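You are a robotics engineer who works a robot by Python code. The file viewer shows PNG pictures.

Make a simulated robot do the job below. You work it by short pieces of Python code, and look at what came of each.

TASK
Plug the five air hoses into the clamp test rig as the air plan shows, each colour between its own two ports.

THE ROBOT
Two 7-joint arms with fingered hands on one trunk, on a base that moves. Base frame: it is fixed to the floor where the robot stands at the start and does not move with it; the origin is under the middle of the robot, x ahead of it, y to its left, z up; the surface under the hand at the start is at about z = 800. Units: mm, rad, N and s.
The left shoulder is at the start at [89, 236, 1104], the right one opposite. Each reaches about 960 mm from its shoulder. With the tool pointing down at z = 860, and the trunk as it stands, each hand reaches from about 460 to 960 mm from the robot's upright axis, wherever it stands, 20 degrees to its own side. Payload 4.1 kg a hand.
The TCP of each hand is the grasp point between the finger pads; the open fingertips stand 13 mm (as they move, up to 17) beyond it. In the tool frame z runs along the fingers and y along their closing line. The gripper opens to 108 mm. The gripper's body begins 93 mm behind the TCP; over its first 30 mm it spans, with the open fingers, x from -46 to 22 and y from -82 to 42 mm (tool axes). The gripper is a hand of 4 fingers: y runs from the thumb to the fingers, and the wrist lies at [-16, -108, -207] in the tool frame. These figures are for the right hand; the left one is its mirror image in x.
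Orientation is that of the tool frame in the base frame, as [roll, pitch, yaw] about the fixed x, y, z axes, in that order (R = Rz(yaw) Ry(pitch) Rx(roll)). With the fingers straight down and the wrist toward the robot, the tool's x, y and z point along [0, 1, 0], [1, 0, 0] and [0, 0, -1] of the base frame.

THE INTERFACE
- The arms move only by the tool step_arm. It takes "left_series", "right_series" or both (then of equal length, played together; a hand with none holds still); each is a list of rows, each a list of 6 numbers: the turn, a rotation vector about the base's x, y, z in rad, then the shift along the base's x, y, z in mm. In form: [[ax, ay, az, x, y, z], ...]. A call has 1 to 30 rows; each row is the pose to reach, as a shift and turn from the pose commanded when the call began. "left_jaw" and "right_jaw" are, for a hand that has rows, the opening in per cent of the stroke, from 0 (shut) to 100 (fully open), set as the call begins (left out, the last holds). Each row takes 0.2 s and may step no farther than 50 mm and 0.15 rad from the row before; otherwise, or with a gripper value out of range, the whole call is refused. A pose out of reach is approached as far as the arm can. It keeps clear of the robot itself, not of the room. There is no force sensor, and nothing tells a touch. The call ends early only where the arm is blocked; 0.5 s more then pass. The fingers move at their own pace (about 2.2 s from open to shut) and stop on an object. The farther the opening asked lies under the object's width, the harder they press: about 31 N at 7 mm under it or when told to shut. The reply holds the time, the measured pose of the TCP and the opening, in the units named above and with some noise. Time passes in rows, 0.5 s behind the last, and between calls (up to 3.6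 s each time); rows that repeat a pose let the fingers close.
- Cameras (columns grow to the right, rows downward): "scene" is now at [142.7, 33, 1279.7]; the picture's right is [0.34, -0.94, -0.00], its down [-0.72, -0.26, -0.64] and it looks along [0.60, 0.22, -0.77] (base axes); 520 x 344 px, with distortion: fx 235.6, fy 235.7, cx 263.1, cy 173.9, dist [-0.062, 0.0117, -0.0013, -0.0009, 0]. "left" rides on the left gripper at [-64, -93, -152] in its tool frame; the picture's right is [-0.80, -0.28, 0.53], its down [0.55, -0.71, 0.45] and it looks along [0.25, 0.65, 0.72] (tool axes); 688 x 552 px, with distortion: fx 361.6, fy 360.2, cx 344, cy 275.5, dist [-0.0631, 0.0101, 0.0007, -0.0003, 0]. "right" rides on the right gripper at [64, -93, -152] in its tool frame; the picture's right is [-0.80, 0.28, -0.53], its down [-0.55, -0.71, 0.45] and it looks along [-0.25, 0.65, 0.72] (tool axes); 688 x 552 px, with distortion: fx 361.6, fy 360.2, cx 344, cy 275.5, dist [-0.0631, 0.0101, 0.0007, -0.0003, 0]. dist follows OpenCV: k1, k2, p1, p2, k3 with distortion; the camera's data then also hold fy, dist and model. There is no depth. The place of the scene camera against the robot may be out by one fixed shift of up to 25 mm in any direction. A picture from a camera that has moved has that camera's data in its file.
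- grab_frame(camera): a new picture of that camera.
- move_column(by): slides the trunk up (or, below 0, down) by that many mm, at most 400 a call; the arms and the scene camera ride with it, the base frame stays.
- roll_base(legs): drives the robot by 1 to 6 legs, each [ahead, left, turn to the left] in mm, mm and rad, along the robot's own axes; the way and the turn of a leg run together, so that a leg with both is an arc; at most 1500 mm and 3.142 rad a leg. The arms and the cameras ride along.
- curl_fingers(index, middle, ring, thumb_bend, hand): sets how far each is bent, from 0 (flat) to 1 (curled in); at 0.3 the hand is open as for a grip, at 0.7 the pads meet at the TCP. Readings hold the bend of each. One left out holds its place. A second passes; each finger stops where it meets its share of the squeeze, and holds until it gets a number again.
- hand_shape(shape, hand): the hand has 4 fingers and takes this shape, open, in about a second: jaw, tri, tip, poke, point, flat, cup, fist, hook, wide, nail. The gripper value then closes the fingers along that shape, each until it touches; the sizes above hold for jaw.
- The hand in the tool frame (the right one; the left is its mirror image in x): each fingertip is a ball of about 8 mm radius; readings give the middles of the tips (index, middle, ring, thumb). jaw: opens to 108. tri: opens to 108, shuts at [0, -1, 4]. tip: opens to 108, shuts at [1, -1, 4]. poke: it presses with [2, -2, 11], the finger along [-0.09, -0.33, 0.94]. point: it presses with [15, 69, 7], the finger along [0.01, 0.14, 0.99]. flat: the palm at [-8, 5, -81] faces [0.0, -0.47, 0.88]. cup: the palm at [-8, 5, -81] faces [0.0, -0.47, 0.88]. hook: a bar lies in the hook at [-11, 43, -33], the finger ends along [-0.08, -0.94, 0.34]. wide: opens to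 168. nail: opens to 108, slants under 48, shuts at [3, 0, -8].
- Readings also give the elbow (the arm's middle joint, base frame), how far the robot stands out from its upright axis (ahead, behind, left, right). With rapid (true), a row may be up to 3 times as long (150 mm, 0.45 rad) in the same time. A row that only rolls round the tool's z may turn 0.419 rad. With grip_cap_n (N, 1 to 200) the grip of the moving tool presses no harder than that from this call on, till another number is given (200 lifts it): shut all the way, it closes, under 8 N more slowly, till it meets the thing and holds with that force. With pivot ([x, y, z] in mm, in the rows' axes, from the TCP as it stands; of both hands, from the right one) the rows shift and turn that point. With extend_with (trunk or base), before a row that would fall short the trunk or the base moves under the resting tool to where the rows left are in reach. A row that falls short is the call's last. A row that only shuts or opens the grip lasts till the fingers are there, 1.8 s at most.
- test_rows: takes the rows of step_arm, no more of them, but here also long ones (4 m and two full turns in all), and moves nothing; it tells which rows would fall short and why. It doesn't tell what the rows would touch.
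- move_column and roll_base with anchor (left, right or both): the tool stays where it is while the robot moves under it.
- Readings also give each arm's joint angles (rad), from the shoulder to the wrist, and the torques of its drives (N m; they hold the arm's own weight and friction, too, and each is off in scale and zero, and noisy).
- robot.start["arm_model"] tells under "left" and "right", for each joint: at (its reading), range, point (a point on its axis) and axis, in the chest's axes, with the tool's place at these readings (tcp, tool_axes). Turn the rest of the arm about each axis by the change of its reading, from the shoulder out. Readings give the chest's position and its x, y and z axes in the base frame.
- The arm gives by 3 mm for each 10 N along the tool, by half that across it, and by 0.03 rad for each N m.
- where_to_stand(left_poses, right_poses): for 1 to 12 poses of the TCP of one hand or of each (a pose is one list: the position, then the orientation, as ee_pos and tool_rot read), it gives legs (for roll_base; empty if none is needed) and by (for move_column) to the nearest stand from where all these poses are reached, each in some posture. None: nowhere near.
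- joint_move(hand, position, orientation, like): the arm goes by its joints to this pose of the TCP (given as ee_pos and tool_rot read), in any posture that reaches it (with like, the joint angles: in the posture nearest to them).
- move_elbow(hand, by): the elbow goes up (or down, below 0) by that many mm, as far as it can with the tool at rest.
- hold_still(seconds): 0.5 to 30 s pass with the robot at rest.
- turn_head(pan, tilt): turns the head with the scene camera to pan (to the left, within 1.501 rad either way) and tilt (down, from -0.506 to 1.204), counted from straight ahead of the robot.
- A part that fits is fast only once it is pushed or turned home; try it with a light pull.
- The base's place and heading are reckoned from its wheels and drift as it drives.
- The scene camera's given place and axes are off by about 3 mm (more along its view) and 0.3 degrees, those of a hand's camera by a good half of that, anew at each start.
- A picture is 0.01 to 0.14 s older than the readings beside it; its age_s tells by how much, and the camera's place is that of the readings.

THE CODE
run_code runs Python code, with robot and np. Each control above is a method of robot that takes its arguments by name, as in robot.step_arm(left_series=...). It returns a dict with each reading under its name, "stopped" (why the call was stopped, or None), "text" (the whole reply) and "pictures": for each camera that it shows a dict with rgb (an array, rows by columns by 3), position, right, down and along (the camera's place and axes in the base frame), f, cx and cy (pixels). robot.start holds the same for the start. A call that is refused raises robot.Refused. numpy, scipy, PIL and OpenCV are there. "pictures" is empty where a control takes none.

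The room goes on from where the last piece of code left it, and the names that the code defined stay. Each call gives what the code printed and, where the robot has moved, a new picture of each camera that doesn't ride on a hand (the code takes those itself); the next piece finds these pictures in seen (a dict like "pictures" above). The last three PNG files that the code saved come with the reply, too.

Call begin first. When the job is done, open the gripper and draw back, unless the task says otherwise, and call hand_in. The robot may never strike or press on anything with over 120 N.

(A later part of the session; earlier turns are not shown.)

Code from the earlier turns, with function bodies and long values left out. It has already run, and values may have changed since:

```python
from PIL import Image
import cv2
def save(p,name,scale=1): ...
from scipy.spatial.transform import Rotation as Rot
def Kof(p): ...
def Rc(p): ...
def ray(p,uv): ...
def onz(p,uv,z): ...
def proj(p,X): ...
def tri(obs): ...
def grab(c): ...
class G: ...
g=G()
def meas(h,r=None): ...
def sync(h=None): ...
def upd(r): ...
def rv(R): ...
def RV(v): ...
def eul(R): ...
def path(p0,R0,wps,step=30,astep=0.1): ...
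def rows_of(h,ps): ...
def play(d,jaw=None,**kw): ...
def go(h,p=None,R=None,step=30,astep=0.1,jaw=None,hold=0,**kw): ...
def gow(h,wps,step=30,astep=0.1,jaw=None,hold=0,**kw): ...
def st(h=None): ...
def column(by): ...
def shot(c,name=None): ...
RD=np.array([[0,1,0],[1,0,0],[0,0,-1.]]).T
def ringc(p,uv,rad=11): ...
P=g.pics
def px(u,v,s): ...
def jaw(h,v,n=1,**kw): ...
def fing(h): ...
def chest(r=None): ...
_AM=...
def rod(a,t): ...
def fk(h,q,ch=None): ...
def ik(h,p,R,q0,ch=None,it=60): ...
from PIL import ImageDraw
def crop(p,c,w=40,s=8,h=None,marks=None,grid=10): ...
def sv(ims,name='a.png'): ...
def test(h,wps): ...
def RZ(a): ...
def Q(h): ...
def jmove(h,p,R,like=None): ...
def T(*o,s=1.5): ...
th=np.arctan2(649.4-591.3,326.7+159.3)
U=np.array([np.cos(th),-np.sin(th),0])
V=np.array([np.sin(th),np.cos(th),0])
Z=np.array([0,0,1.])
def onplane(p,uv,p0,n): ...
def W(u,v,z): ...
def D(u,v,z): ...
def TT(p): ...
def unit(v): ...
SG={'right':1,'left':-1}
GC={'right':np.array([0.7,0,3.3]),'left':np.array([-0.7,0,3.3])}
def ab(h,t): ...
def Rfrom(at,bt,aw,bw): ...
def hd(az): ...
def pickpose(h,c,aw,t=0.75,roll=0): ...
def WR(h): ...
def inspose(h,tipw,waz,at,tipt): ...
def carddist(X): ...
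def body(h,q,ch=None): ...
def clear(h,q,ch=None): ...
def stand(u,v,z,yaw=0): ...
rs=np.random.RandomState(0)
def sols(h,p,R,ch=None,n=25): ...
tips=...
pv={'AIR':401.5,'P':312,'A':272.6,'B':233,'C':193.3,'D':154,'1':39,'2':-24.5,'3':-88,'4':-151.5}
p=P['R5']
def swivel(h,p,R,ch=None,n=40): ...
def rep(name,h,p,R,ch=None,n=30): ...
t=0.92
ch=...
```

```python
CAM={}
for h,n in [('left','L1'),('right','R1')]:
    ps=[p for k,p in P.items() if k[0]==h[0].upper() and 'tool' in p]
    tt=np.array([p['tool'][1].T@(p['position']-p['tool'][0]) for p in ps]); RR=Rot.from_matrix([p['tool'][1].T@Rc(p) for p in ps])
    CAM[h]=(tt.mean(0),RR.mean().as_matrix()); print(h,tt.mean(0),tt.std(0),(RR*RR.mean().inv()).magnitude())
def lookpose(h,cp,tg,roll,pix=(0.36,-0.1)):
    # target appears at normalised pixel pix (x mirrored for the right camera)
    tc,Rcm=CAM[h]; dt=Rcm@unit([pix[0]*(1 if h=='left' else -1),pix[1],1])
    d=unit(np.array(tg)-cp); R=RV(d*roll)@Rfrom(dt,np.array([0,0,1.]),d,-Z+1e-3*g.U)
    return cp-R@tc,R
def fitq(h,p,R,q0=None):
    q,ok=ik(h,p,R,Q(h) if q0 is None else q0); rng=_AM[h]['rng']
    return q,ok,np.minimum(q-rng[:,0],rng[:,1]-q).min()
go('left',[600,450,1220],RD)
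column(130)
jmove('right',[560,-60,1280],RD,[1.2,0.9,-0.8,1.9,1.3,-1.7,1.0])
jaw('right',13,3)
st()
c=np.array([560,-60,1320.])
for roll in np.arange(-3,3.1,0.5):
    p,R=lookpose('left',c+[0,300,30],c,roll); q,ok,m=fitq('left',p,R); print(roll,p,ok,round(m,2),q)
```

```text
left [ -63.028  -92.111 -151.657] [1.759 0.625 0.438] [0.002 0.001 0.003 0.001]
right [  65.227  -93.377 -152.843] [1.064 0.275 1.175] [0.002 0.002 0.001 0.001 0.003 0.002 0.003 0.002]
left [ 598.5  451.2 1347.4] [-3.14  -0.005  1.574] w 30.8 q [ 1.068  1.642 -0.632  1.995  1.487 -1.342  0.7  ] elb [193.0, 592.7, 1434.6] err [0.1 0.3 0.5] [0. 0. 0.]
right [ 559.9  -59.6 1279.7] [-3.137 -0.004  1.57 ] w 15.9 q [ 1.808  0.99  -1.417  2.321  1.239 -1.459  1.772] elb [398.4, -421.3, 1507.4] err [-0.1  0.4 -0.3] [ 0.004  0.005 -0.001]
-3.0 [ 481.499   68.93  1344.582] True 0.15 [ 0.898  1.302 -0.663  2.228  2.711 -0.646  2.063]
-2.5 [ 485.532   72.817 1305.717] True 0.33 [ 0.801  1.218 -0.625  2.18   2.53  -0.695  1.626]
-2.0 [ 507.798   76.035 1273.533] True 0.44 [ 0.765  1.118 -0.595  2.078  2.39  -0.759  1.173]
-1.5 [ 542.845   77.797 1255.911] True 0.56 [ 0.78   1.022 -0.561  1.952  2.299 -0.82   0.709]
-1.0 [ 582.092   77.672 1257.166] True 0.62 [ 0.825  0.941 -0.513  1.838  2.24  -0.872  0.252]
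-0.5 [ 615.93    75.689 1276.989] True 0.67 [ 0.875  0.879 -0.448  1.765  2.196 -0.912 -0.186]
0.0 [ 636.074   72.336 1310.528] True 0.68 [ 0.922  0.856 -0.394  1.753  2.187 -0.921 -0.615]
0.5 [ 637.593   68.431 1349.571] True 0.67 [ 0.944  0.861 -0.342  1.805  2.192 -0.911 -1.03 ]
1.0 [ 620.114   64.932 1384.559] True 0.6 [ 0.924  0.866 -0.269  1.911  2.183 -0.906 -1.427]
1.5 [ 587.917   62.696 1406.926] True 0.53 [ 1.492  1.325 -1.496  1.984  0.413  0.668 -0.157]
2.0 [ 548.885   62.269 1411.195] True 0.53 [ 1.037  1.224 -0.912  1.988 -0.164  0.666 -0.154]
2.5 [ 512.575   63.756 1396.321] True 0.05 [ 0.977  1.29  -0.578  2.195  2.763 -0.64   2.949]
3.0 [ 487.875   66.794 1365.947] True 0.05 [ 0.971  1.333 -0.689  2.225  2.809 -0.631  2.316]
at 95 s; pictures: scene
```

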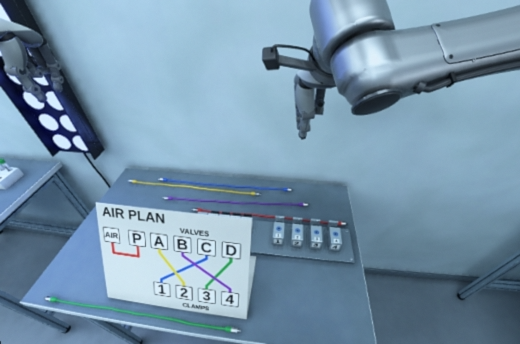

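```python
p,R=lookpose('left',c+[0,300,30],c,-1.0)
gow('left',[(p+[0,150,0],R),(p,R)])
a=shot('left','H1'); st()
def toolmarks(h,pic,pts):
    p,R=meas(h); return proj(pic,[p+R@np.array(x,float) for x in pts])
m=toolmarks('right',a,g.last['right_fingertips'])
A=crop(a,(474,220),130,3,170,marks=m,grid=20)
go('right',None,RZ(-1.2)@RD)
b=shot('left','H2'); m=toolmarks('right',b,g.last['right_fingertips'])
B=crop(b,(474,220),130,3,170,marks=m,grid=20)
sv([A,B]); fing('right')
```

```text
left [ 583.6   77.6 1259. ] [2.573 1.088 0.379] w 30.8 q [ 0.862  0.986 -0.571  1.843  2.311 -0.827  0.209] elb [335.7, 507.1, 1245.3] err [ 1.508 -0.072  1.834] [-0.005  0.003 -0.   ]
right [ 559.8  -59.6 1279.8] [-3.137 -0.004  1.57 ] w 16.2 q [ 1.819  0.991 -1.428  2.323  1.243 -1.452  1.775] elb [394.0, -416.1, 1510.8] err [-0.2  0.4 -0.2] [ 0.004  0.005 -0.001]
right tip 16.2 [0.65, 0.93, 0.95, 0.64] [[1.1, 14.6, 4.6], [-8.6, -3.4, -50.8], [-26.4, -7.7, -59.2], [-0.2, -16.3, 3.6]]
at 103 s; pictures: scene, a.png
```

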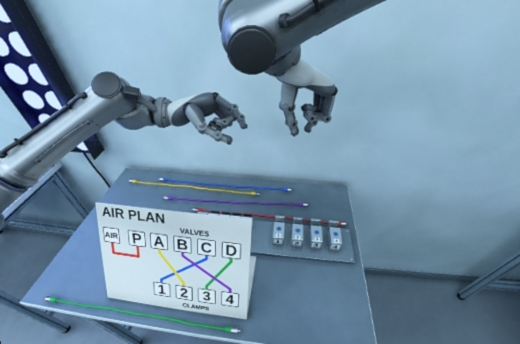

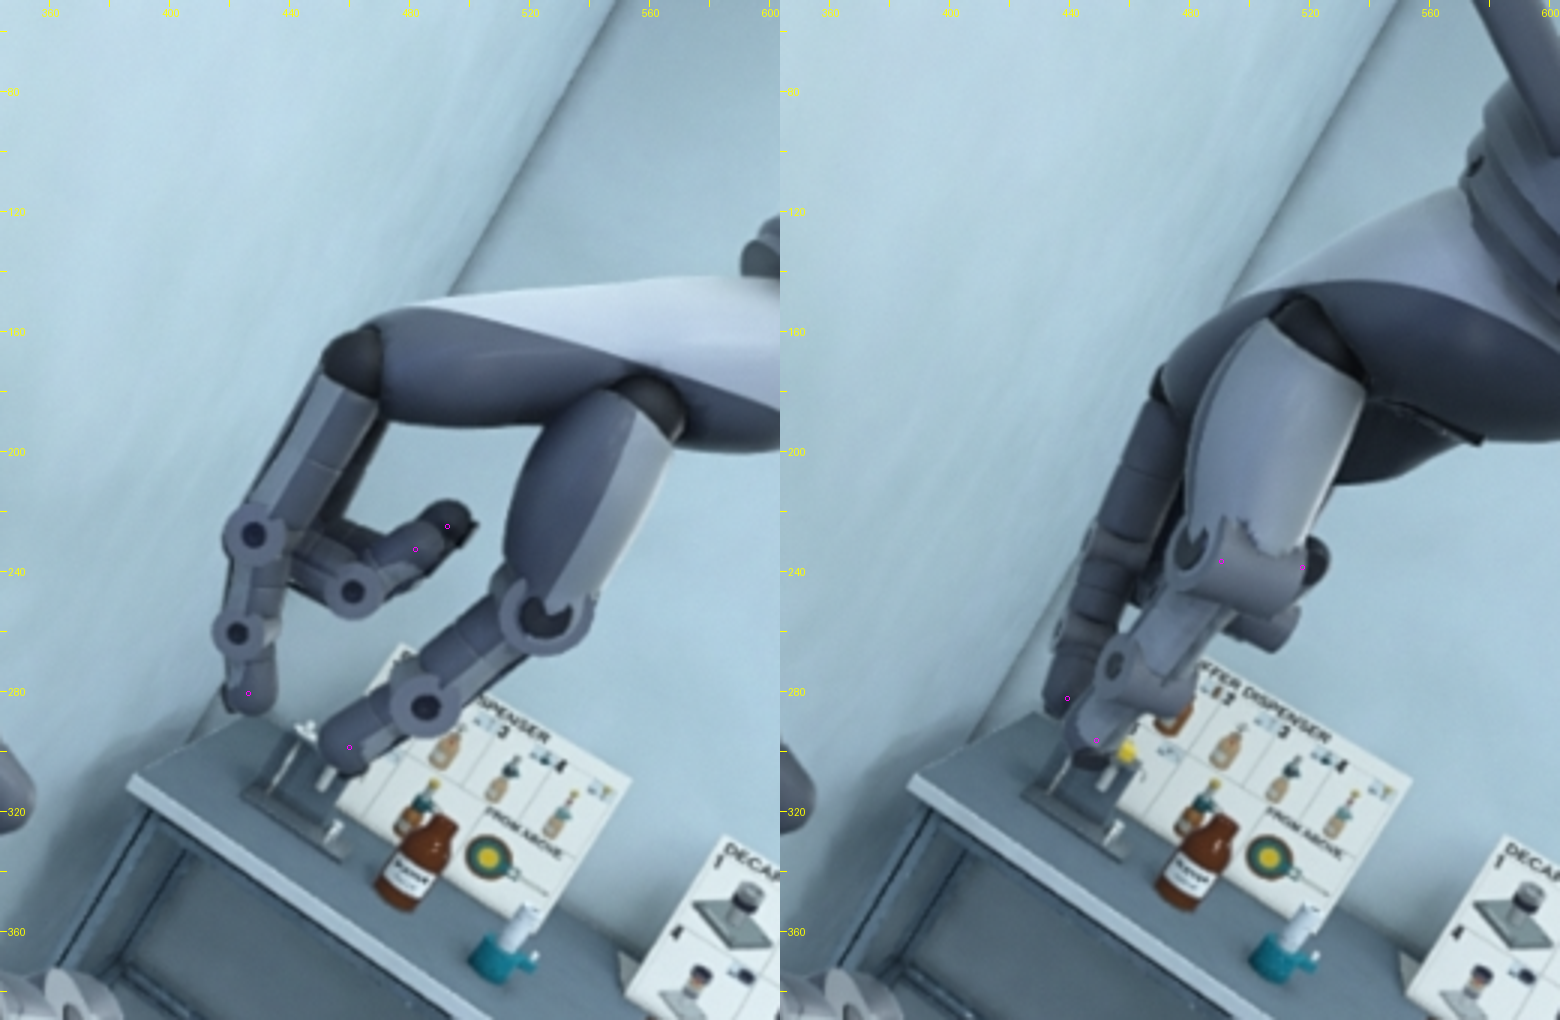

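```python
from scipy.optimize import least_squares
PN=['AIR','P','A','B','C','D','1','2','3','4']
g.port={k:W(606,pv[k],861) for k in PN}
def ringfit(p,X,search=14):
    """centre of the blue ring near the projection of X; None if it does not look like a whole ring"""
    Xc=(X-p['position'])@Rc(p)
    if Xc[2]<50: return None
    uv=proj(p,X)[0]; ang=np.linspace(0,2*np.pi,48,endpoint=False)
    circ=lambda r: proj(p,X+r*np.c_[np.cos(ang),np.sin(ang),0*ang])-uv
    H,Wd=p['rgb'].shape[:2]; o=circ(11.)
    if (uv+o).min()<3 or (uv+o)[:,0].max()>Wd-4 or (uv+o)[:,1].max()>H-4: return None
    im=p['rgb'].astype(np.float32); b=(im[...,2]-im[...,0])/(im[...,2]+im[...,0]+30)*2
    b=cv2.GaussianBlur(b,(0,0),0.6)
    from scipy.ndimage import map_coordinates as mc
    ci,co,cm=circ(7.8),circ(10.3),circ(6.3)
    def sc(c,full=False):
        v=mc(b,(c+ci).T[::-1],order=1,mode='nearest')-mc(b,(c+co).T[::-1],order=1,mode='nearest')
        return v if full else v.mean()
    best=max(((sc(uv+[dx,dy]),dx,dy) for dx in range(-search,search+1) for dy in range(-search,search+1)))
    c=uv+best[1:]; 
    rr=np.linspace(6.5,11.5,21); prof=np.array([circ(r_) for r_ in rr])
    for it in range(3):
        v=mc(b,(c+prof).reshape(-1,2).T[::-1],order=1,mode='nearest').reshape(len(rr),-1)
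        hi,lo=v[:3].mean(0),v[-3:].mean(0); con=hi-lo; ok=con>0.5*np.percentile(con,75)
        re=6.5+((v-lo)/np.maximum(con,1e-3)).clip(0,1).sum(0)*.25-.125
        if ok.sum()<20: return None
        A=np.c_[np.cos(ang),np.sin(ang),np.ones(48)]; s=np.linalg.lstsq(A[ok],re[ok],rcond=None)[0]
        ok&=np.abs(re-A@s)<0.7
        if ok.sum()<20: return None
        s=np.linalg.lstsq(A[ok],re[ok],rcond=None)[0]
        c=c+proj(p,X+[s[0],s[1],0])[0]-uv
    if np.median(con)<0.15: return None
    return c,ok.mean(),s[2],np.std((re-A@s)[ok])
OBS=[]
for n,p in P.items():
    if n[0] not in 'LR': continue
    for k in PN:
        f=ringfit(p,g.port[k],8)
        if f and f[1]>0.8: OBS.append((n,k,f[0])); print(n,k,np.round(f[0]-proj(p,g.port[k])[0],1),np.round(f[1:],2))
```

```text
L0 AIR [-1.6 -0.5] [1.   9.35 0.03]
L0 P [-1.4 -0.8] [1.   8.45 0.05]
L0 A [-1.  -1.1] [1.   8.29 0.08]
L0 B [-0.7 -1.5] [1.   8.29 0.07]
L0 C [-0.5 -1.7] [1.   8.29 0.1 ]
R0 1 [-0.4  0.6] [1.   8.51 0.03]
R0 2 [-0.5  0.3] [1.   8.52 0.04]
R0 3 [-0.5  0. ] [1.   8.53 0.04]
R0 4 [-0.5 -0.3] [1.   8.56 0.1 ]
L1 AIR [ 0.4 -0.8] [1.   9.36 0.05]
L1 P [ 0.8 -1.1] [1.   8.45 0.03]
L1 A [ 1.2 -1.4] [1.   8.4  0.05]
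L1 B [ 1.6 -1.8] [1.   8.36 0.08]
L1 C [ 2. -2.] [1.   8.4  0.05]
R1 A [-1.7 -1. ] [1.   8.46 0.05]
R1 B [-1.2 -0.8] [1.   8.46 0.05]
R1 C [-0.8 -0.5] [1.   8.46 0.03]
R1 D [-0.2 -0.1] [1.   8.49 0.04]
R1 1 [ 0.1 -0.1] [1.   8.51 0.04]
R1 2 [-0.1 -0.3] [1.   8.52 0.05]
R1 3 [-0.3 -0.6] [1.   8.57 0.05]
R2 2 [-3.1 -0.5] [1.   8.43 0.04]
R2 3 [-2.8 -0.7] [1.   8.42 0.06]
R2 4 [-2.7 -0.8] [1.   8.41 0.06]
R3 3 [-3.4  1.3] [1.   8.47 0.04]
R4 1 [-2. -2.] [1.   8.53 0.09]
R4 2 [-1.9 -2.2] [1.   8.52 0.06]
R4 3 [-1.8 -2.4] [1.   8.51 0.05]
R4 4 [-1.8 -2.6] [1.   8.49 0.04]
R5 3 [-0.8  0.9] [0.96 8.83 0.27]
R5 4 [-0.8  0.8] [0.9  8.74 0.25]
R6 P [-1.9 -0.7] [0.88 8.86 0.22]
R6 A [-2.  -0.1] [1.   8.88 0.19]
R6 B [-1.9 -0.1] [1.   8.75 0.21]
R6 C [-1.8  0.1] [1.   8.77 0.18]
R6 D [-1.7  0.3] [0.83 8.79 0.21]
R7 4 [-0.2 -1. ] [1.   8.7  0.16]
at 103 s; pictures: none, as the robot has not moved
```

```python
def corr(p,x):
    R=Rc(p); q=dict(p); q['position']=p['position']+R@x[:3]; R2=R@RV(x[3:6]); q['right'],q['down'],q['along']=R2.T; return q
def ba(OBS,verbose=True):
    names=sorted(set(o[0] for o in OBS))
    def unpack(x):
        u0,an,z0,z1,z2=x[12:17]; vs=x[17:27]
        Uu=np.array([np.cos(an),-np.sin(an),0]);Vv=np.array([np.sin(an),np.cos(an),0])
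        X={k:u0*Uu+vs[i]*Vv+Z*(z0 if i==0 else z1 if i<6 else z2) for i,k in enumerate(PN)}
        return X,{n:x[27+6*i:33+6*i] for i,n in enumerate(names)}
    def res(x):
        X,pe=unpack(x); o=[]
        C={n:corr(P[n],(x[:6] if n[0]=='L' else x[6:12])+pe[n]) for n in names}
        for n,k,uv in OBS: o+=list((proj(C[n],X[k])[0]-uv)/0.15)
        o+=list(x[:12]/np.tile([1.5,1.5,1.5,.003,.003,.003],2))
        for n in names: o+=list(pe[n]/np.array([.7,.7,.7,.0015,.0015,.0015]))
        return np.array(o)
    x0=np.r_[np.zeros(12),606,th,861,861,861,[pv[k] for k in PN],np.zeros(6*len(names))]
    s=least_squares(res,x0,x_scale='jac'); x=s.x
    print('cost',s.cost,'L',x[:6],'R',x[6:12]); print(x[12:27],np.diff(x[17:27]))
    X,pe=unpack(x)
    for n in names: print(n,pe[n][:3],pe[n][3:]*1000)
    return x,X
x,X=ba(OBS)
```

```text
cost 9.30932166101272 L [ 0.198  0.498 -0.386 -0.001  0.     0.   ] R [ 1.056  0.642  0.74  -0.     0.003 -0.001]
[ 606.689    0.116  861.476  861.17   863.044  400.23   310.263  270.193  230.153  190.075  150.118   35.186  -27.687  -90.558 -153.428] [ -89.968  -40.069  -40.04   -40.078  -39.958 -114.932  -62.873  -62.871  -62.87 ]
L0 [ 0.442 -0.091 -0.352] [0.196 1.214 0.011]
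L1 [-0.399  0.199  0.268] [-0.49  -1.211  0.105]
R0 [-0.317 -0.333  0.428] [ 0.821 -0.269  0.711]
R1 [-0.356  0.172 -0.208] [-0.38  -0.881 -0.051]
R2 [0.258 0.247 0.175] [-0.255  0.502 -0.312]
R3 [-0.055 -0.159  0.067] [ 0.163 -0.002  0.13 ]
R4 [ 0.178  0.422 -0.158] [-0.499  0.015 -0.363]
R5 [ 0.391 -0.429 -0.022] [ 0.901  0.619 -0.807]
R6 [ 0.185 -0.108  0.044] [0.006 0.815 0.248]
R7 [-0.053  0.326 -0.164] [-0.805 -0.072  0.118]
at 103 s; pictures: none, as the robot has not moved
```

```python
CORR={'left':x[:6].copy(),'right':x[6:12].copy()}
th=x[13]; g.U=np.array([np.cos(th),-np.sin(th),0]); g.V=np.array([np.sin(th),np.cos(th),0]); U0=606.7
pv=dict(zip(PN,x[17:27])); pz=dict(zip(PN,[861.5]*6+[862.5]*4))
def PORT(k): return W(U0,pv[k],pz[k])
def shot(c,name=None):
    p=robot.grab_frame(camera=c)['pictures'][c]
    if c!='scene':
        p=corr(p,CORR[c]); tc,Rcm=CAM2[c]; R=Rc(p)@Rcm.T; p['tool']=(p['position']-R@tc,R)
    if name: g.pics[name]=p
    return p
CAM2={h:(CAM[h][0]+CAM[h][1]@CORR[h][:3],CAM[h][1]@RV(CORR[h][3:])) for h in CAM}
def ortho(p,u0,u1,v0,v1,z=807,s=2,step=50,marks=None):
    us=u1-(np.arange(int((u1-u0)*s))+.5)/s; vs=v1-(np.arange(int((v1-v0)*s))+.5)/s
    X=g.O+us[:,None,None]*g.U+vs[None,:,None]*g.V+z*Z
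    Xc=(X-p['position'])@Rc(p); zz=np.maximum(Xc[...,2],1e-3); a=Xc[...,0]/zz; b=Xc[...,1]/zz; r2=a*a+b*b; k=p['dist']
    f=1+k[0]*r2+k[1]*r2*r2; a2=a*f+2*k[2]*a*b+k[3]*(r2+2*a*a); b2=b*f+k[2]*(r2+2*b*b)+2*k[3]*a*b
    mx=(a2*p['f']+p['cx']).astype(np.float32); my=(b2*p['fy']+p['cy']).astype(np.float32); mx[(Xc[...,2]<1)|(r2>3)]=-10
    im=Image.fromarray(cv2.remap(p['rgb'],mx,my,cv2.INTER_CUBIC)); d=ImageDraw.Draw(im)
    if step:
        for u in range(int(np.ceil(u0/step)*step),int(u1),step): d.line([0,(u1-u)*s,6,(u1-u)*s],fill=(255,255,0)); d.text((8,(u1-u)*s-5),str(u),fill=(255,255,0))
        for v in range(int(np.ceil(v0/step)*step),int(v1),step): d.line([(v1-v)*s,0,(v1-v)*s,6],fill=(255,255,0)); d.text(((v1-v)*s-8,7),str(v),fill=(255,255,0))
    for m in (marks if marks is not None else []):
        tt=TT(m); X_,Y_=(v1-tt[1])*s,(u1-tt[0])*s; d.ellipse([X_-2,Y_-2,X_+2,Y_+2],outline=(255,0,255))
    return np.array(im)
HUE={'red':178,'yellow':27,'green':70,'blue':111,'purple':134}
def cmask(rgb,col):
    hsv=cv2.cvtColor(rgb,cv2.COLOR_RGB2HSV).astype(np.float32); dh=np.abs((hsv[...,0]-HUE[col]+90)%180-90)
    s0=150 if col=='blue' else 95
    return (np.clip((hsv[...,1]-s0)/40+.5,0,1)*np.clip((12-dh)/4+.5,0,1)*np.clip((hsv[...,2]-35)/20,0,1)).astype(np.float32)
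def park(h,z=1330):
    c,R=chest(); go(h,c+R@np.array([480,-SG[h]*380,0])+Z*(z-c[2]),R@RD)
go('left',g.cmd['left'][0]+[0,200,30]); park('left')
RT=lambda: np.array([g.V,g.U,-Z]).T
jaw('right',26)
gow('right',[([600,-200,1150],RT()),(W(690,-215,1000),RT())])
a=shot('right','a')
go('right',W(680,-235,900))
b=shot('right','b'); st('right')
sv([ortho(a,660,730,-235,-135,s=5,step=10),ortho(b,660,730,-235,-135,s=5,step=10)])
```

```text
right [ 648.9 -312.5  902.1] [-3.14   0.     1.457] w 28.7 q [ 1.278  1.087 -2.065  1.798  0.279 -0.716  2.018] elb [367.7, -503.6, 1335.6] err [ 0.694 -0.325  2.1  ] [0.    0.002 0.002]
at 115 s; pictures: scene, a.png
```

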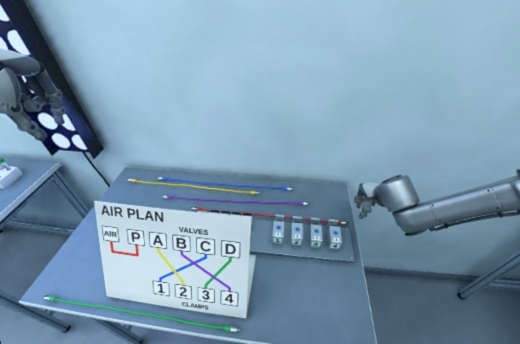

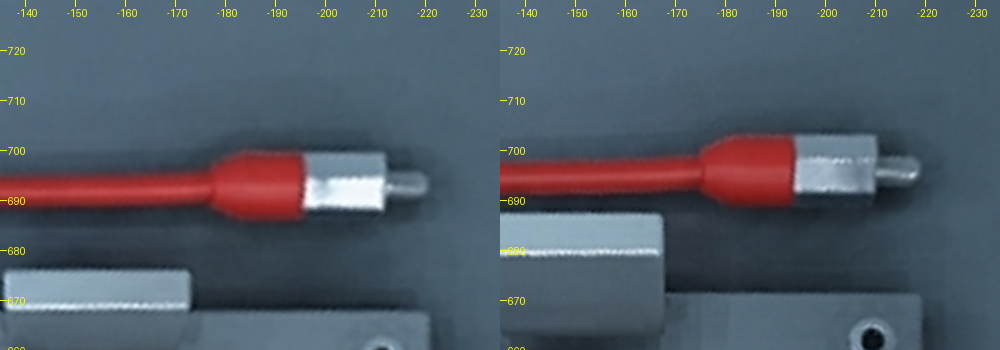

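```python
def portres(p,search=8,ks=PN,mn=0.8):
    o={}
    for k in ks:
        f=ringfit(p,PORT(k),search)
        if f and f[1]>mn: o[k]=f[0]
    return o
for p in [a,b]: print({k:np.round(TT(onz(p,uv,pz[k]))-TT(PORT(k)),1)[:2] for k,uv in portres(p).items()},TT(p['position']),p['age_s'])
for i in range(6):
    if i>2: upd(robot.hold_still(seconds=1.0))
    p=shot('right'); o=portres(p)
    print({k:(np.round(uv,1),np.round(TT(onz(p,uv,pz[k]))-TT(PORT(k)),1)[:2]) for k,uv in o.items()},TT(p['position']),TT(p['tool'][0]),TT(meas('right')[0]),g.last['robot x, y, heading'],g.last['chest position'])
```

```text
{'4': array([-0.8, -0.8])} [ 597.494 -152.03  1153.442] 0.054
{'4': array([1.5, 1.6])} [ 588.8   -169.857 1055.043] 0.041
{'4': (array([ 78.7, 422.6]), array([1.5, 1.6]))} [ 588.8   -169.857 1055.043] [ 681.69  -233.631  902.327] [ 680.726 -235.242  902.1  ] [1.3, 1.4, -0.0] [4.9, -0.1, 1341.1]
{'4': (array([ 78.7, 422.6]), array([1.5, 1.6]))} [ 588.8   -169.857 1055.043] [ 681.69  -233.631  902.327] [ 680.726 -235.242  902.1  ] [1.3, 1.4, -0.0] [4.9, -0.1, 1341.1]
{'4': (array([ 78.7, 422.6]), array([1.5, 1.6]))} [ 588.8   -169.857 1055.043] [ 681.69  -233.631  902.327] [ 680.726 -235.242  902.1  ] [1.3, 1.4, -0.0] [4.9, -0.1, 1341.1]
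{'4': (array([ 79.7, 423.4]), array([ 1. , -0.5]))} [ 588.531 -170.996 1052.745] [ 681.556 -234.922  900.175] [ 681.137 -233.584  898.7  ] [1.3, 1.4, -0.0] [3.8, 0.2, 1341.3]
{'4': (array([ 79.6, 423.6]), array([ 0.9, -0.5]))} [ 588.619 -170.885 1052.745] [ 681.626 -234.815  900.166] [ 681.236 -233.572  898.6  ] [1.3, 1.4, -0.0] [4.0, 0.2, 1341.3]
{'4': (array([ 79.6, 423.6]), array([ 1. , -0.4]))} [ 588.619 -170.885 1052.745] [ 681.621 -234.818  900.165] [ 681.236 -233.572  898.6  ] [1.3, 1.4, -0.0] [4.0, 0.2, 1341.3]
at 118 s; pictures: scene
```

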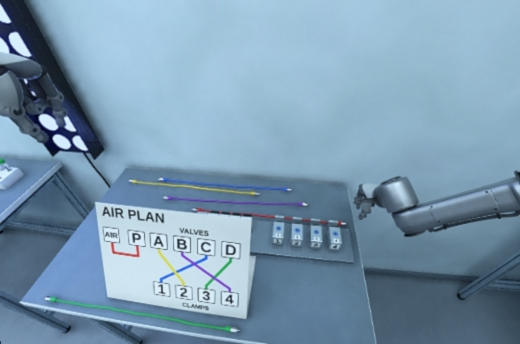

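```python
def wait(s=1.0): return upd(robot.hold_still(seconds=s))
for h in ['left','right']:
    L=[]
    for i in range(3):
        wait(0.5); p=robot.grab_frame(camera=h)['pictures'][h]; pp,R=meas(h); L.append((R.T@(p['position']-pp),R.T@Rc(p)))
    CAM[h]=(np.mean([l[0] for l in L],0),Rot.from_matrix([l[1] for l in L]).mean().as_matrix()); print(h,[l[0] for l in L])
CAM2={h:(CAM[h][0]+CAM[h][1]@CORR[h][:3],CAM[h][1]@RV(CORR[h][3:])) for h in CAM}
def fine(h,p,R=None,n=3,tol=0.5):
    """bring the measured TCP to p"""
    p=np.array(p,float); R=g.cmd[h][1] if R is None else R
    go(h,p,R,step=15); wait(0.8)
    for i in range(n):
        pm,Rm=meas(h); e=p-pm; ea=rv(R@Rm.T)
        if np.linalg.norm(e)<tol: break
        go(h,g.cmd[h][0]+e*0.8,RV(ea*0.7)@g.cmd[h][1]); wait(0.6)
    return meas(h)[0]-p
b=shot('right','b')
print(fine('right',W(694,-196,850),RT()))
c=shot('right','c')
for p in [b,c]: print({k:np.round(TT(onz(p,uv,pz[k]))-TT(PORT(k)),1)[:2] for k,uv in portres(p).items()},TT(p['position']))
sv([ortho(b,660,730,-235,-135,s=5,step=10),ortho(c,660,730,-235,-135,s=5,step=10),crop(c,(330,360),90,2)])
fing('right')
```

```text
left [array([ -63.763,  -92.465, -152.226]), array([ -63.763,  -92.465, -152.226]), array([ -63.763,  -92.465, -152.126])]
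right [array([  64.278,  -93.045, -154.252]), array([  64.278,  -93.045, -154.252]), array([  64.278,  -93.045, -154.252])]
[-1.229 -0.341  2.   ]
{'4': array([ 1. , -0.5])} [ 588.619 -170.885 1052.745]
{'4': array([ 0.4, -1.7])} [ 601.643 -133.223 1003.744]
right tip 28.7 [0.6, 0.93, 0.95, 0.6] [[0.7, 21.1, 3.5], [-8.6, -3.4, -50.8], [-26.4, -7.7, -59.2], [-0.7, -21.8, 3.9]]
at 127 s; pictures: scene, a.png
```

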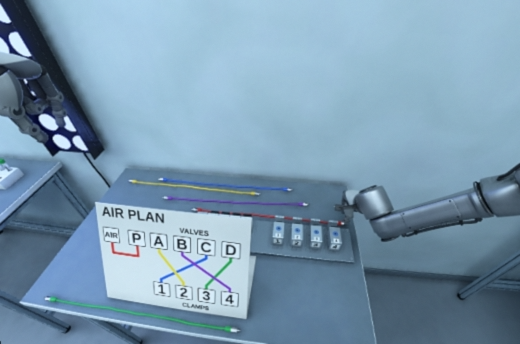

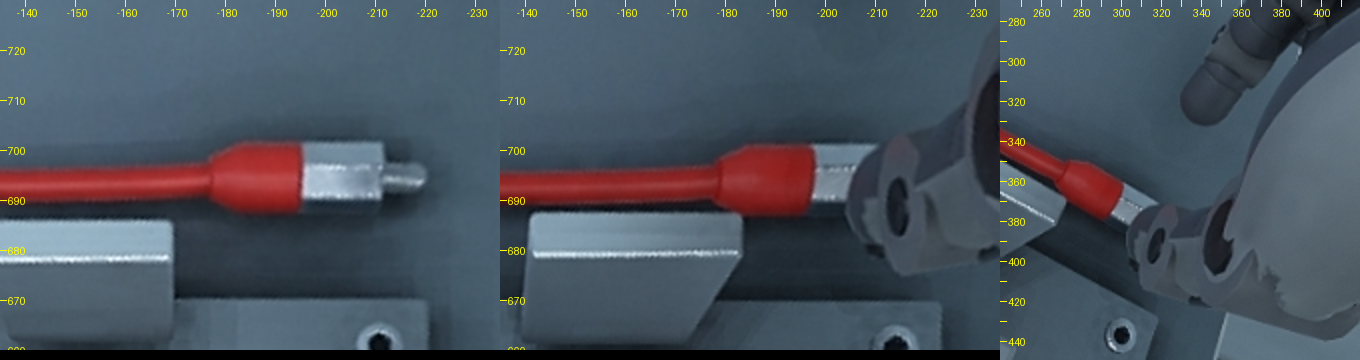

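```python
go('right',W(694,-200,825),RT(),step=10)
for z in [818,815,813,811.5,810]:
    go('right',W(694,-200,z),RT()); wait(0.6); p=shot('right')
    print(z,TT(meas('right')[0]),TT(p['tool'][0]),g.last['right_joint torques'],g.last['right_fingertips'][0],g.last['right_fingertips'][3])
sv([crop(p,(330,350),70,5)])
```

```text
818 [ 694.504 -199.707  818.3  ] [ 695.161 -197.418  816.743] [19.04, 7.48, 6.45, 1.13, -0.37, 0.03, 0.03] [0.7, 21.1, 3.5] [-1.7, -20.5, 3.1]
815 [ 695.947 -199.136  818.6  ] [ 695.744 -199.679  816.14 ] [16.22, 6.86, 3.71, 1.91, -0.09, 0.08, -0.11] [0.7, 21.1, 3.5] [-1.2, -21.3, 2.8]
813 [ 697.957 -199.103  815.5  ] [ 696.822 -198.232  812.229] [15.01, 6.39, 3.77, 3.19, -0.01, 0.53, -0.05] [0.7, 21.1, 3.5] [-1.2, -21.3, 2.8]
811.5 [ 697.507 -199.559  815.1  ] [ 698.598 -198.998  813.077] [13.0, 5.74, 2.03, 3.89, 0.25, 0.69, -0.12] [0.7, 21.1, 3.5] [-0.6, -22.4, 2.6]
810 [ 697.705 -199.536  815.2  ] [ 698.873 -198.981  813.217] [11.58, 5.06, 1.63, 3.83, 0.38, 0.89, -0.1] [0.7, 21.1, 3.5] [-0.9, -22.2, 2.8]
at 134 s; pictures: scene, a.png
```

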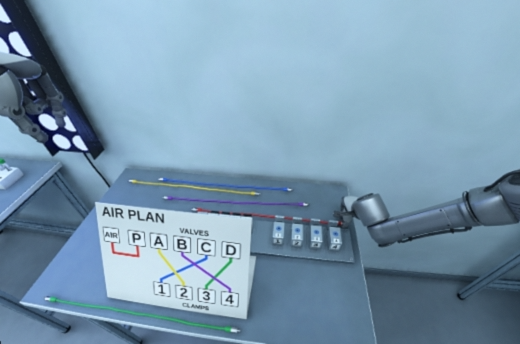

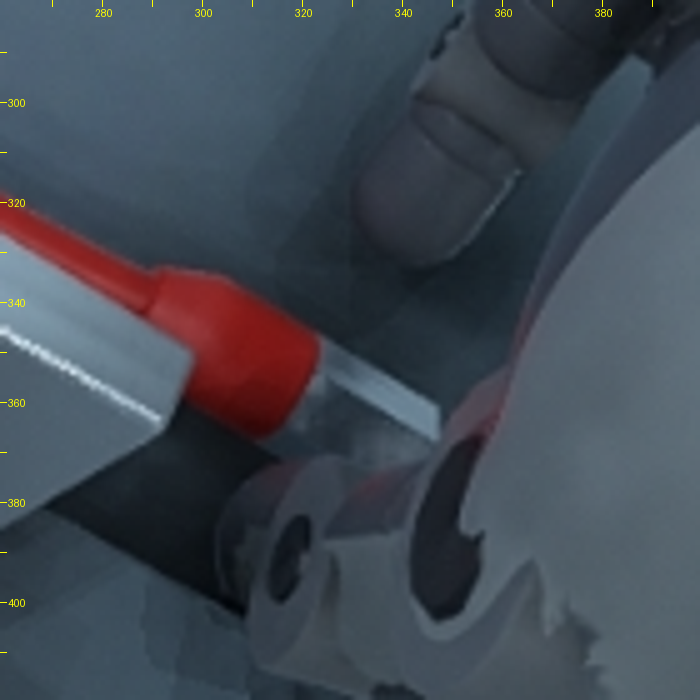

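```python
go('right',W(694,-200,819),RT()); jaw('right',18,3); wait(0.5)
for z in [819,816,814,812.5,811]:
    go('right',W(694,-200,z),RT()); wait(0.6); p=shot('right')
    print(z,TT(meas('right')[0]),TT(p['tool'][0]),g.last['right_joint torques'],g.last['right_fingertips'][0],g.last['right_fingertips'][3])
sv([crop(p,(330,350),70,5)])
```

```text
819 [ 694.335 -199.123  818.8  ] [ 693.942 -199.316  818.125] [21.79, 8.5, 7.4, 0.48, -0.66, -0.41, 0.04] [-0.1, 16.9, 4.4] [-1.3, -19.3, 3.5]
816 [ 694.076 -200.361  816.7  ] [ 694.467 -199.785  812.453] [21.59, 8.86, 7.85, 0.47, -0.71, -0.33, 0.08] [-0.1, 16.9, 4.4] [-1.0, -18.3, 3.5]
814 [ 695.093 -200.444  814.5  ] [ 694.148 -198.791  811.387] [21.28, 8.64, 7.36, 0.19, -0.59, -0.36, 0.07] [-0.1, 16.9, 4.4] [0.1, -18.1, 3.3]
812.5 [ 696.134 -199.014  813.   ] [ 694.804 -199.97   811.083] [18.8, 7.02, 6.33, 0.85, -0.44, -0.01, 0.04] [0.2, 16.7, 4.6] [-0.3, -17.6, 2.5]
811 [ 696.134 -199.014  812.6  ] [ 694.883 -200.022  810.598] [18.12, 7.18, 4.61, 1.59, -0.09, 0.13, -0.03] [-0.8, 17.5, 3.9] [-0.7, -18.3, 3.2]
at 142 s; pictures: scene, a.png
```

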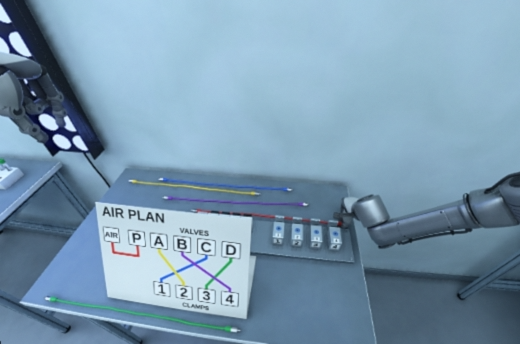

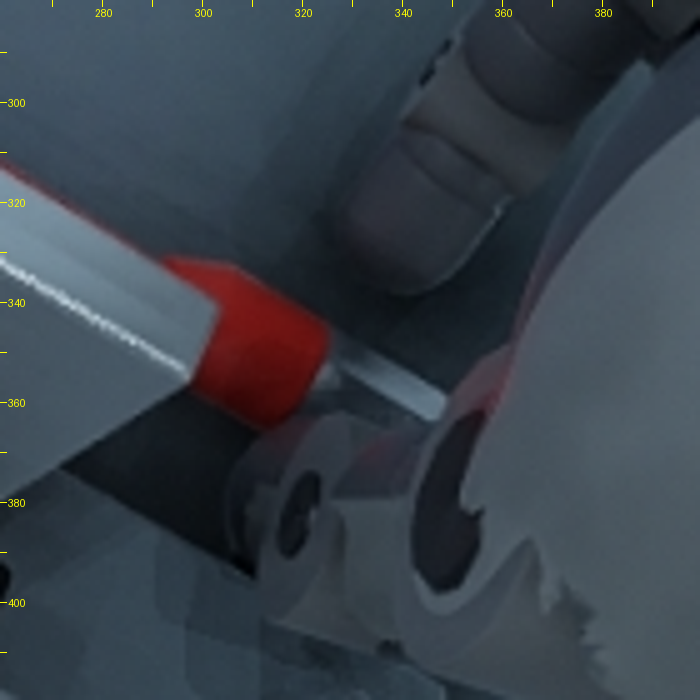

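```python
go('right',W(694,-200,813),RT())
jaw('right',0,6); wait(0.5); fing('right'); a=shot('right')
go('right',W(696,-200,850),RT(),step=8); wait(0.6); fing('right'); b=shot('right')
go('right',W(715,-195,900),RT(),step=10); wait(0.6); fing('right'); c=shot('right')
sv([crop(p,(320,350),70,3) for p in (a,b,c)])
save(c,'b.png',1.2)
```

```text
right tip 2.2 [0.7, 0.95, 0.97, 0.71] [[2.4, 6.5, 4.0], [-9.5, -3.8, -54.3], [-27.3, -6.8, -63.2], [0.5, -6.8, 3.0]]
right tip 0.0 [0.7, 1.0, 1.0, 0.73] [[2.6, 4.1, 4.1], [-8.8, -3.5, -63.0], [-27.8, -6.3, -70.0], [1.9, -2.5, 2.3]]
right tip 0.0 [0.7, 1.0, 1.0, 0.73] [[2.2, 5.0, 4.6], [-8.8, -3.5, -63.0], [-26.9, -5.1, -70.9], [1.9, -2.5, 2.3]]
at 149 s; pictures: scene, a.png, b.png
```

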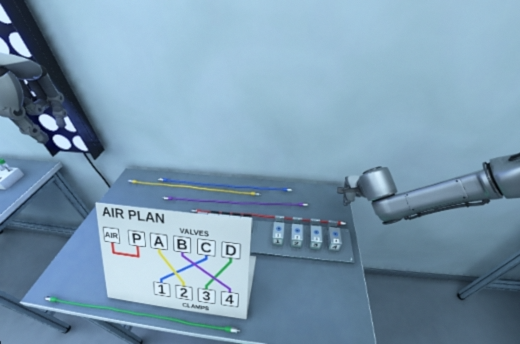

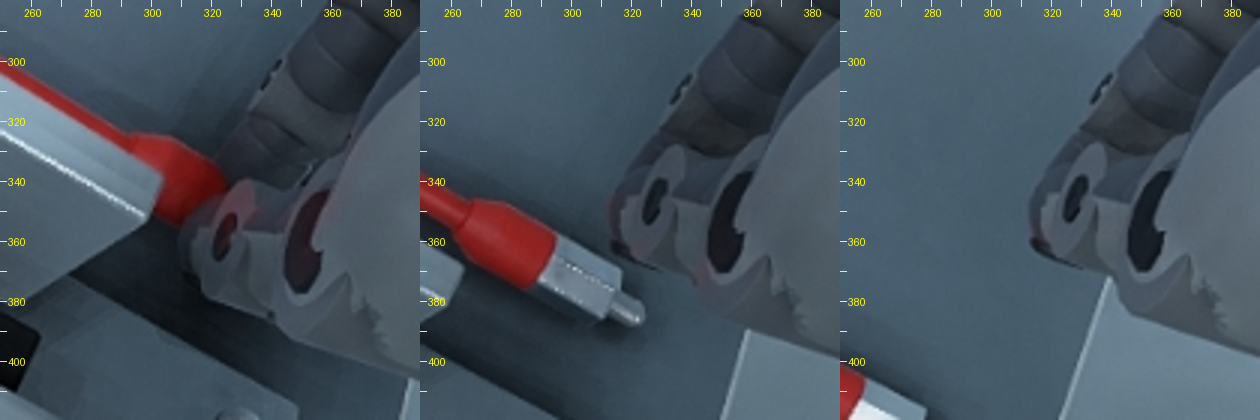

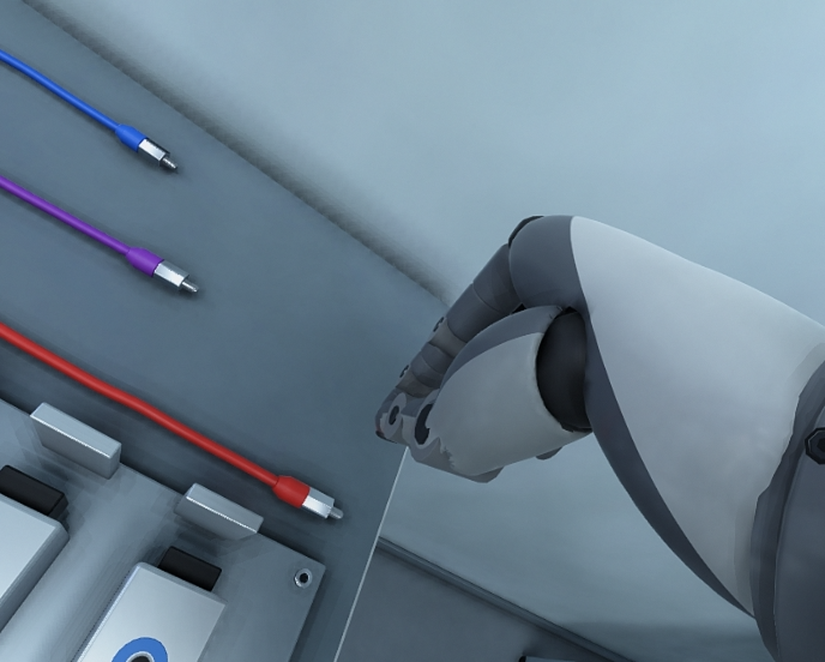

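```python
upd(robot.hand_shape(shape='nail',hand='right')); jaw('right',20,4); wait(0.6); fing('right')
go('right',W(690,-225,870),RT()); wait(1)
b=shot('right'); print({k:np.round(TT(onz(b,uv,pz[k]))-TT(PORT(k)),1)[:2] for k,uv in portres(b).items()})
sv([ortho(b,660,730,-235,-135,s=5,step=10),crop(b,(330,360),90,2)])
```

```text
right nail 20.9 [0.71, 0.93, 0.95, 0.29] [[2.1, 18.4, -7.0], [-9.1, -4.0, -51.2], [-26.5, -8.6, -59.3], [-1.3, -18.8, -9.7]]
{'4': array([-0.6, -1.2])}
at 154 s; pictures: scene, a.png
```

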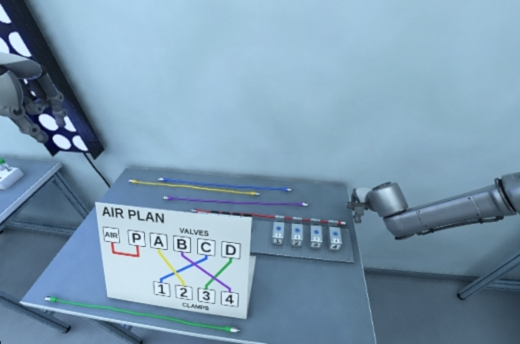

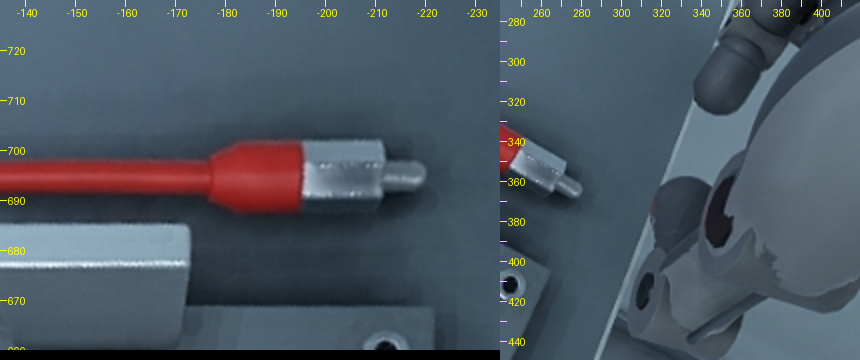

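```python
gow('right',[(W(680,-200,1000),RT()),([560,-60,1280],RD)])
c=np.array([560,-60,1290.]); p,R=lookpose('left',c+[0,250,0],c,-1.0,pix=(0.3,-0.1))
print(p)
gow('left',[(p+[0,150,0],R),(p,R)])
jaw('right',13,3); wait(1)
def upright(pic,c,w,s,marks=None):
    uv=proj(pic,c)[0]; d=proj(pic,c+Z*5)[0]-uv; an=np.degrees(np.arctan2(d[0],-d[1]))
    M=cv2.getRotationMatrix2D(tuple(uv),an,s); M[:,2]+=np.array([w*s,w*s])-uv
    im=cv2.warpAffine(pic['rgb'],M,(int(2*w*s),int(2*w*s)),flags=cv2.INTER_CUBIC)
    for m in (marks if marks is not None else []):
        q=M@np.r_[proj(pic,m)[0],1]; cv2.circle(im,(int(round(q[0])),int(round(q[1]))),2,(255,0,255),-1)
    return im
def tipsw(h): p,R=meas(h); return [p+R@np.array(x,float) for x in g.last[h+'_fingertips']]+[p]
a=shot('left'); A=upright(a,meas('right')[0]+Z*15,70,5,tipsw('right')); fing('right')
go('right',None,RZ(1.0)@RD); wait(1)
b=shot('left'); B=upright(b,meas('right')[0]+Z*15,70,5,tipsw('right'))
sv([A,B]); st()
```

```text
[ 578.856   15.863 1218.593]
right nail 14.5 [0.71, 0.93, 0.95, 0.29] [[3.5, 15.1, -7.2], [-9.1, -4.0, -51.2], [-26.9, -8.6, -59.2], [1.4, -15.0, -8.7]]
left [ 578.2   13.8 1219.9] [2.291 1.056 0.081] w 30.8 q [ 0.759  0.749 -0.51   1.81   2.197 -0.827  0.106] elb [347.8, 452.5, 1167.3] err [-0.656 -2.063  1.307] [-0.004  0.001 -0.   ]
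right [ 560.3  -61.2 1280.8] [3.138 0.    2.572] w 14.4 q [ 2.044  1.148 -1.759  2.21   1.677 -0.634  0.504] elb [339.5, -447.9, 1565.0] err [ 0.3 -1.2  0.8] [ 0.003 -0.002  0.001]
at 170 s; pictures: scene, a.png
```

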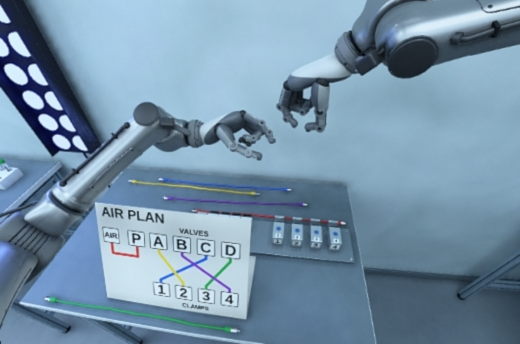

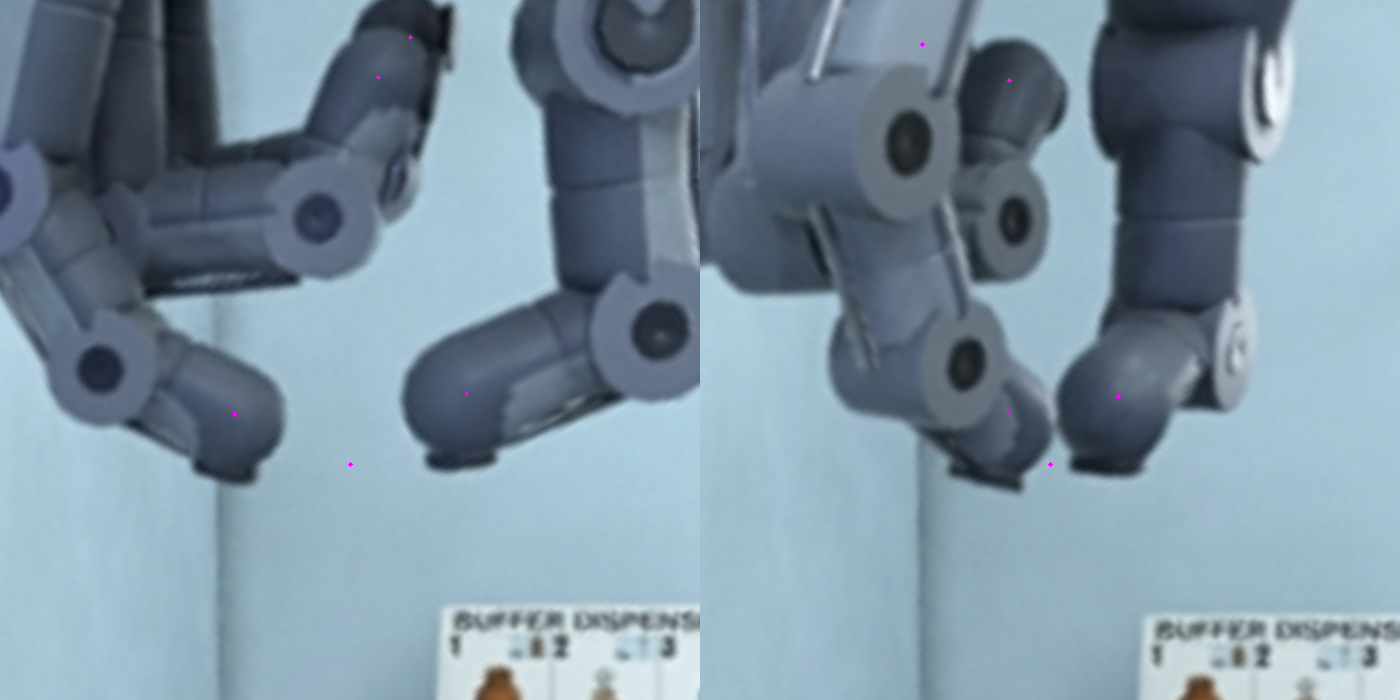

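```python
go('left',g.cmd['left'][0]+[0,200,50]); park('left')
jaw('right',22)
gow('right',[([600,-100,1200],RT()),(W(750,-100,1000),RT()),(W(765,-90,880),RT())]); wait(1)
b=shot('right'); print({k:np.round(TT(onz(b,uv,pz[k]))-TT(PORT(k)),1)[:2] for k,uv in portres(b).items()}); st('right')
sv([ortho(b,735,805,-95,5,s=5,step=10),crop(b,(330,360),90,2)])
```

```text
{}
right [ 749.8 -179.6  879.7] [-3.139  0.006  1.454] w 22.9 q [ 1.318  0.682 -2.002  1.422  0.585 -0.728  1.895] elb [440.7, -375.3, 1293.9] err [ 0.372 -1.604 -0.3  ] [-0.006  0.003 -0.001]
at 184 s; pictures: scene, a.png
```

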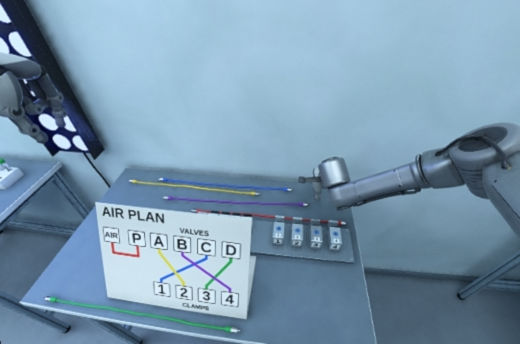

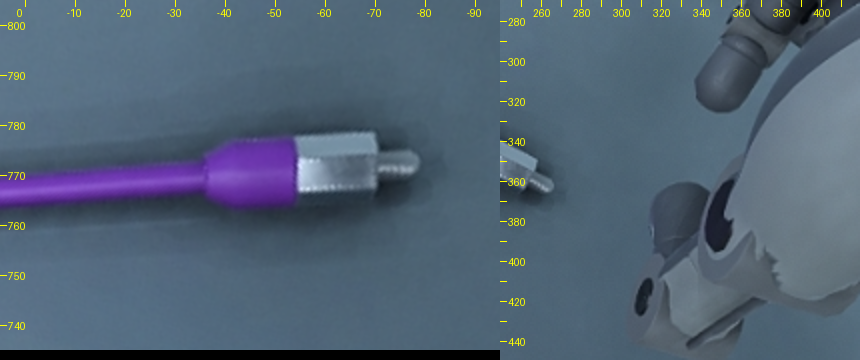

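```python
def tq(h): return np.array(g.last[h+'_joint torques'])
def force(h,t0):
    p,R,pts,axs=fk(h,Q(h)); J=np.cross(axs,p-pts)/1000; w=1/np.array([.35,.3,.3,.25,.1,.1,.06])
    return -np.linalg.lstsq(J*w[:,None],(tq(h)-t0)*w,rcond=None)[0]
def DD(v): return np.array([v@g.U,v@g.V,v[2]])
def touch(h,maxd,step=1.2,thr=3.5,verbose=True):
    t0=None; p0=g.cmd[h][0].copy(); d=0; T0=[]
    while d<maxd:
        d+=step; go(h,p0-Z*d,hold=1)
        if len(T0)<2: T0.append(tq(h)); continue
        F=force(h,np.mean(T0,0))
        if verbose: print('  z %.1f meas %.1f'%(g.cmd[h][0][2],meas(h)[0][2]),np.round(DD(F),1))
        if F[2]>thr: return True
    return False
Rp=RZ(0.05)@RT()
gow('right',[(W(771.5,-58,830),Rp),(W(771.5,-58,810),Rp)],step=10); wait(0.6)
touch('right',14)
a=shot('right'); fing('right')
jaw('right',0,6,grip_cap_n=5); wait(1.0); fing('right'); b=shot('right'); print(TT(meas('right')[0]))
go('right',g.cmd['right'][0]+Z*20,step=5); wait(0.6); fing('right'); c=shot('right')
sv([crop(p,(330,350),60,4) for p in (a,b,c)])
```

```text
z 806.4 meas 806.4 [-0.1 -0.6 -0.1]
  z 805.2 meas 805.4 [ 2.4  0.9 -2.3]
  z 804.0 meas 803.9 [ 0.4  0.5 -0.7]
  z 802.8 meas 802.6 [ 0.1  0.2 -0.3]
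  z 801.6 meas 800.7 [ 2.   0.4 -1.7]
  z 800.4 meas 800.6 [-1.6 -0.5  4.1]
right nail 23.0 [0.7, 0.93, 0.95, 0.29] [[1.4, 18.9, -6.9], [-9.1, -4.0, -51.2], [-26.9, -8.6, -59.2], [-0.1, -19.5, -8.6]]
right nail 8.3 [0.73, 1.0, 1.0, 0.3] [[3.1, 11.7, -8.2], [-9.6, -2.8, -61.3], [-26.6, -5.9, -68.8], [2.0, -11.3, -8.8]]
[771.518 -58.94  800.4  ]
right nail 3.6 [0.73, 1.0, 1.0, 0.28] [[2.9, 10.0, -7.0], [-9.6, -2.8, -61.3], [-26.6, -5.9, -68.8], [1.1, -9.8, -7.8]]
at 196 s; pictures: scene, a.png
```

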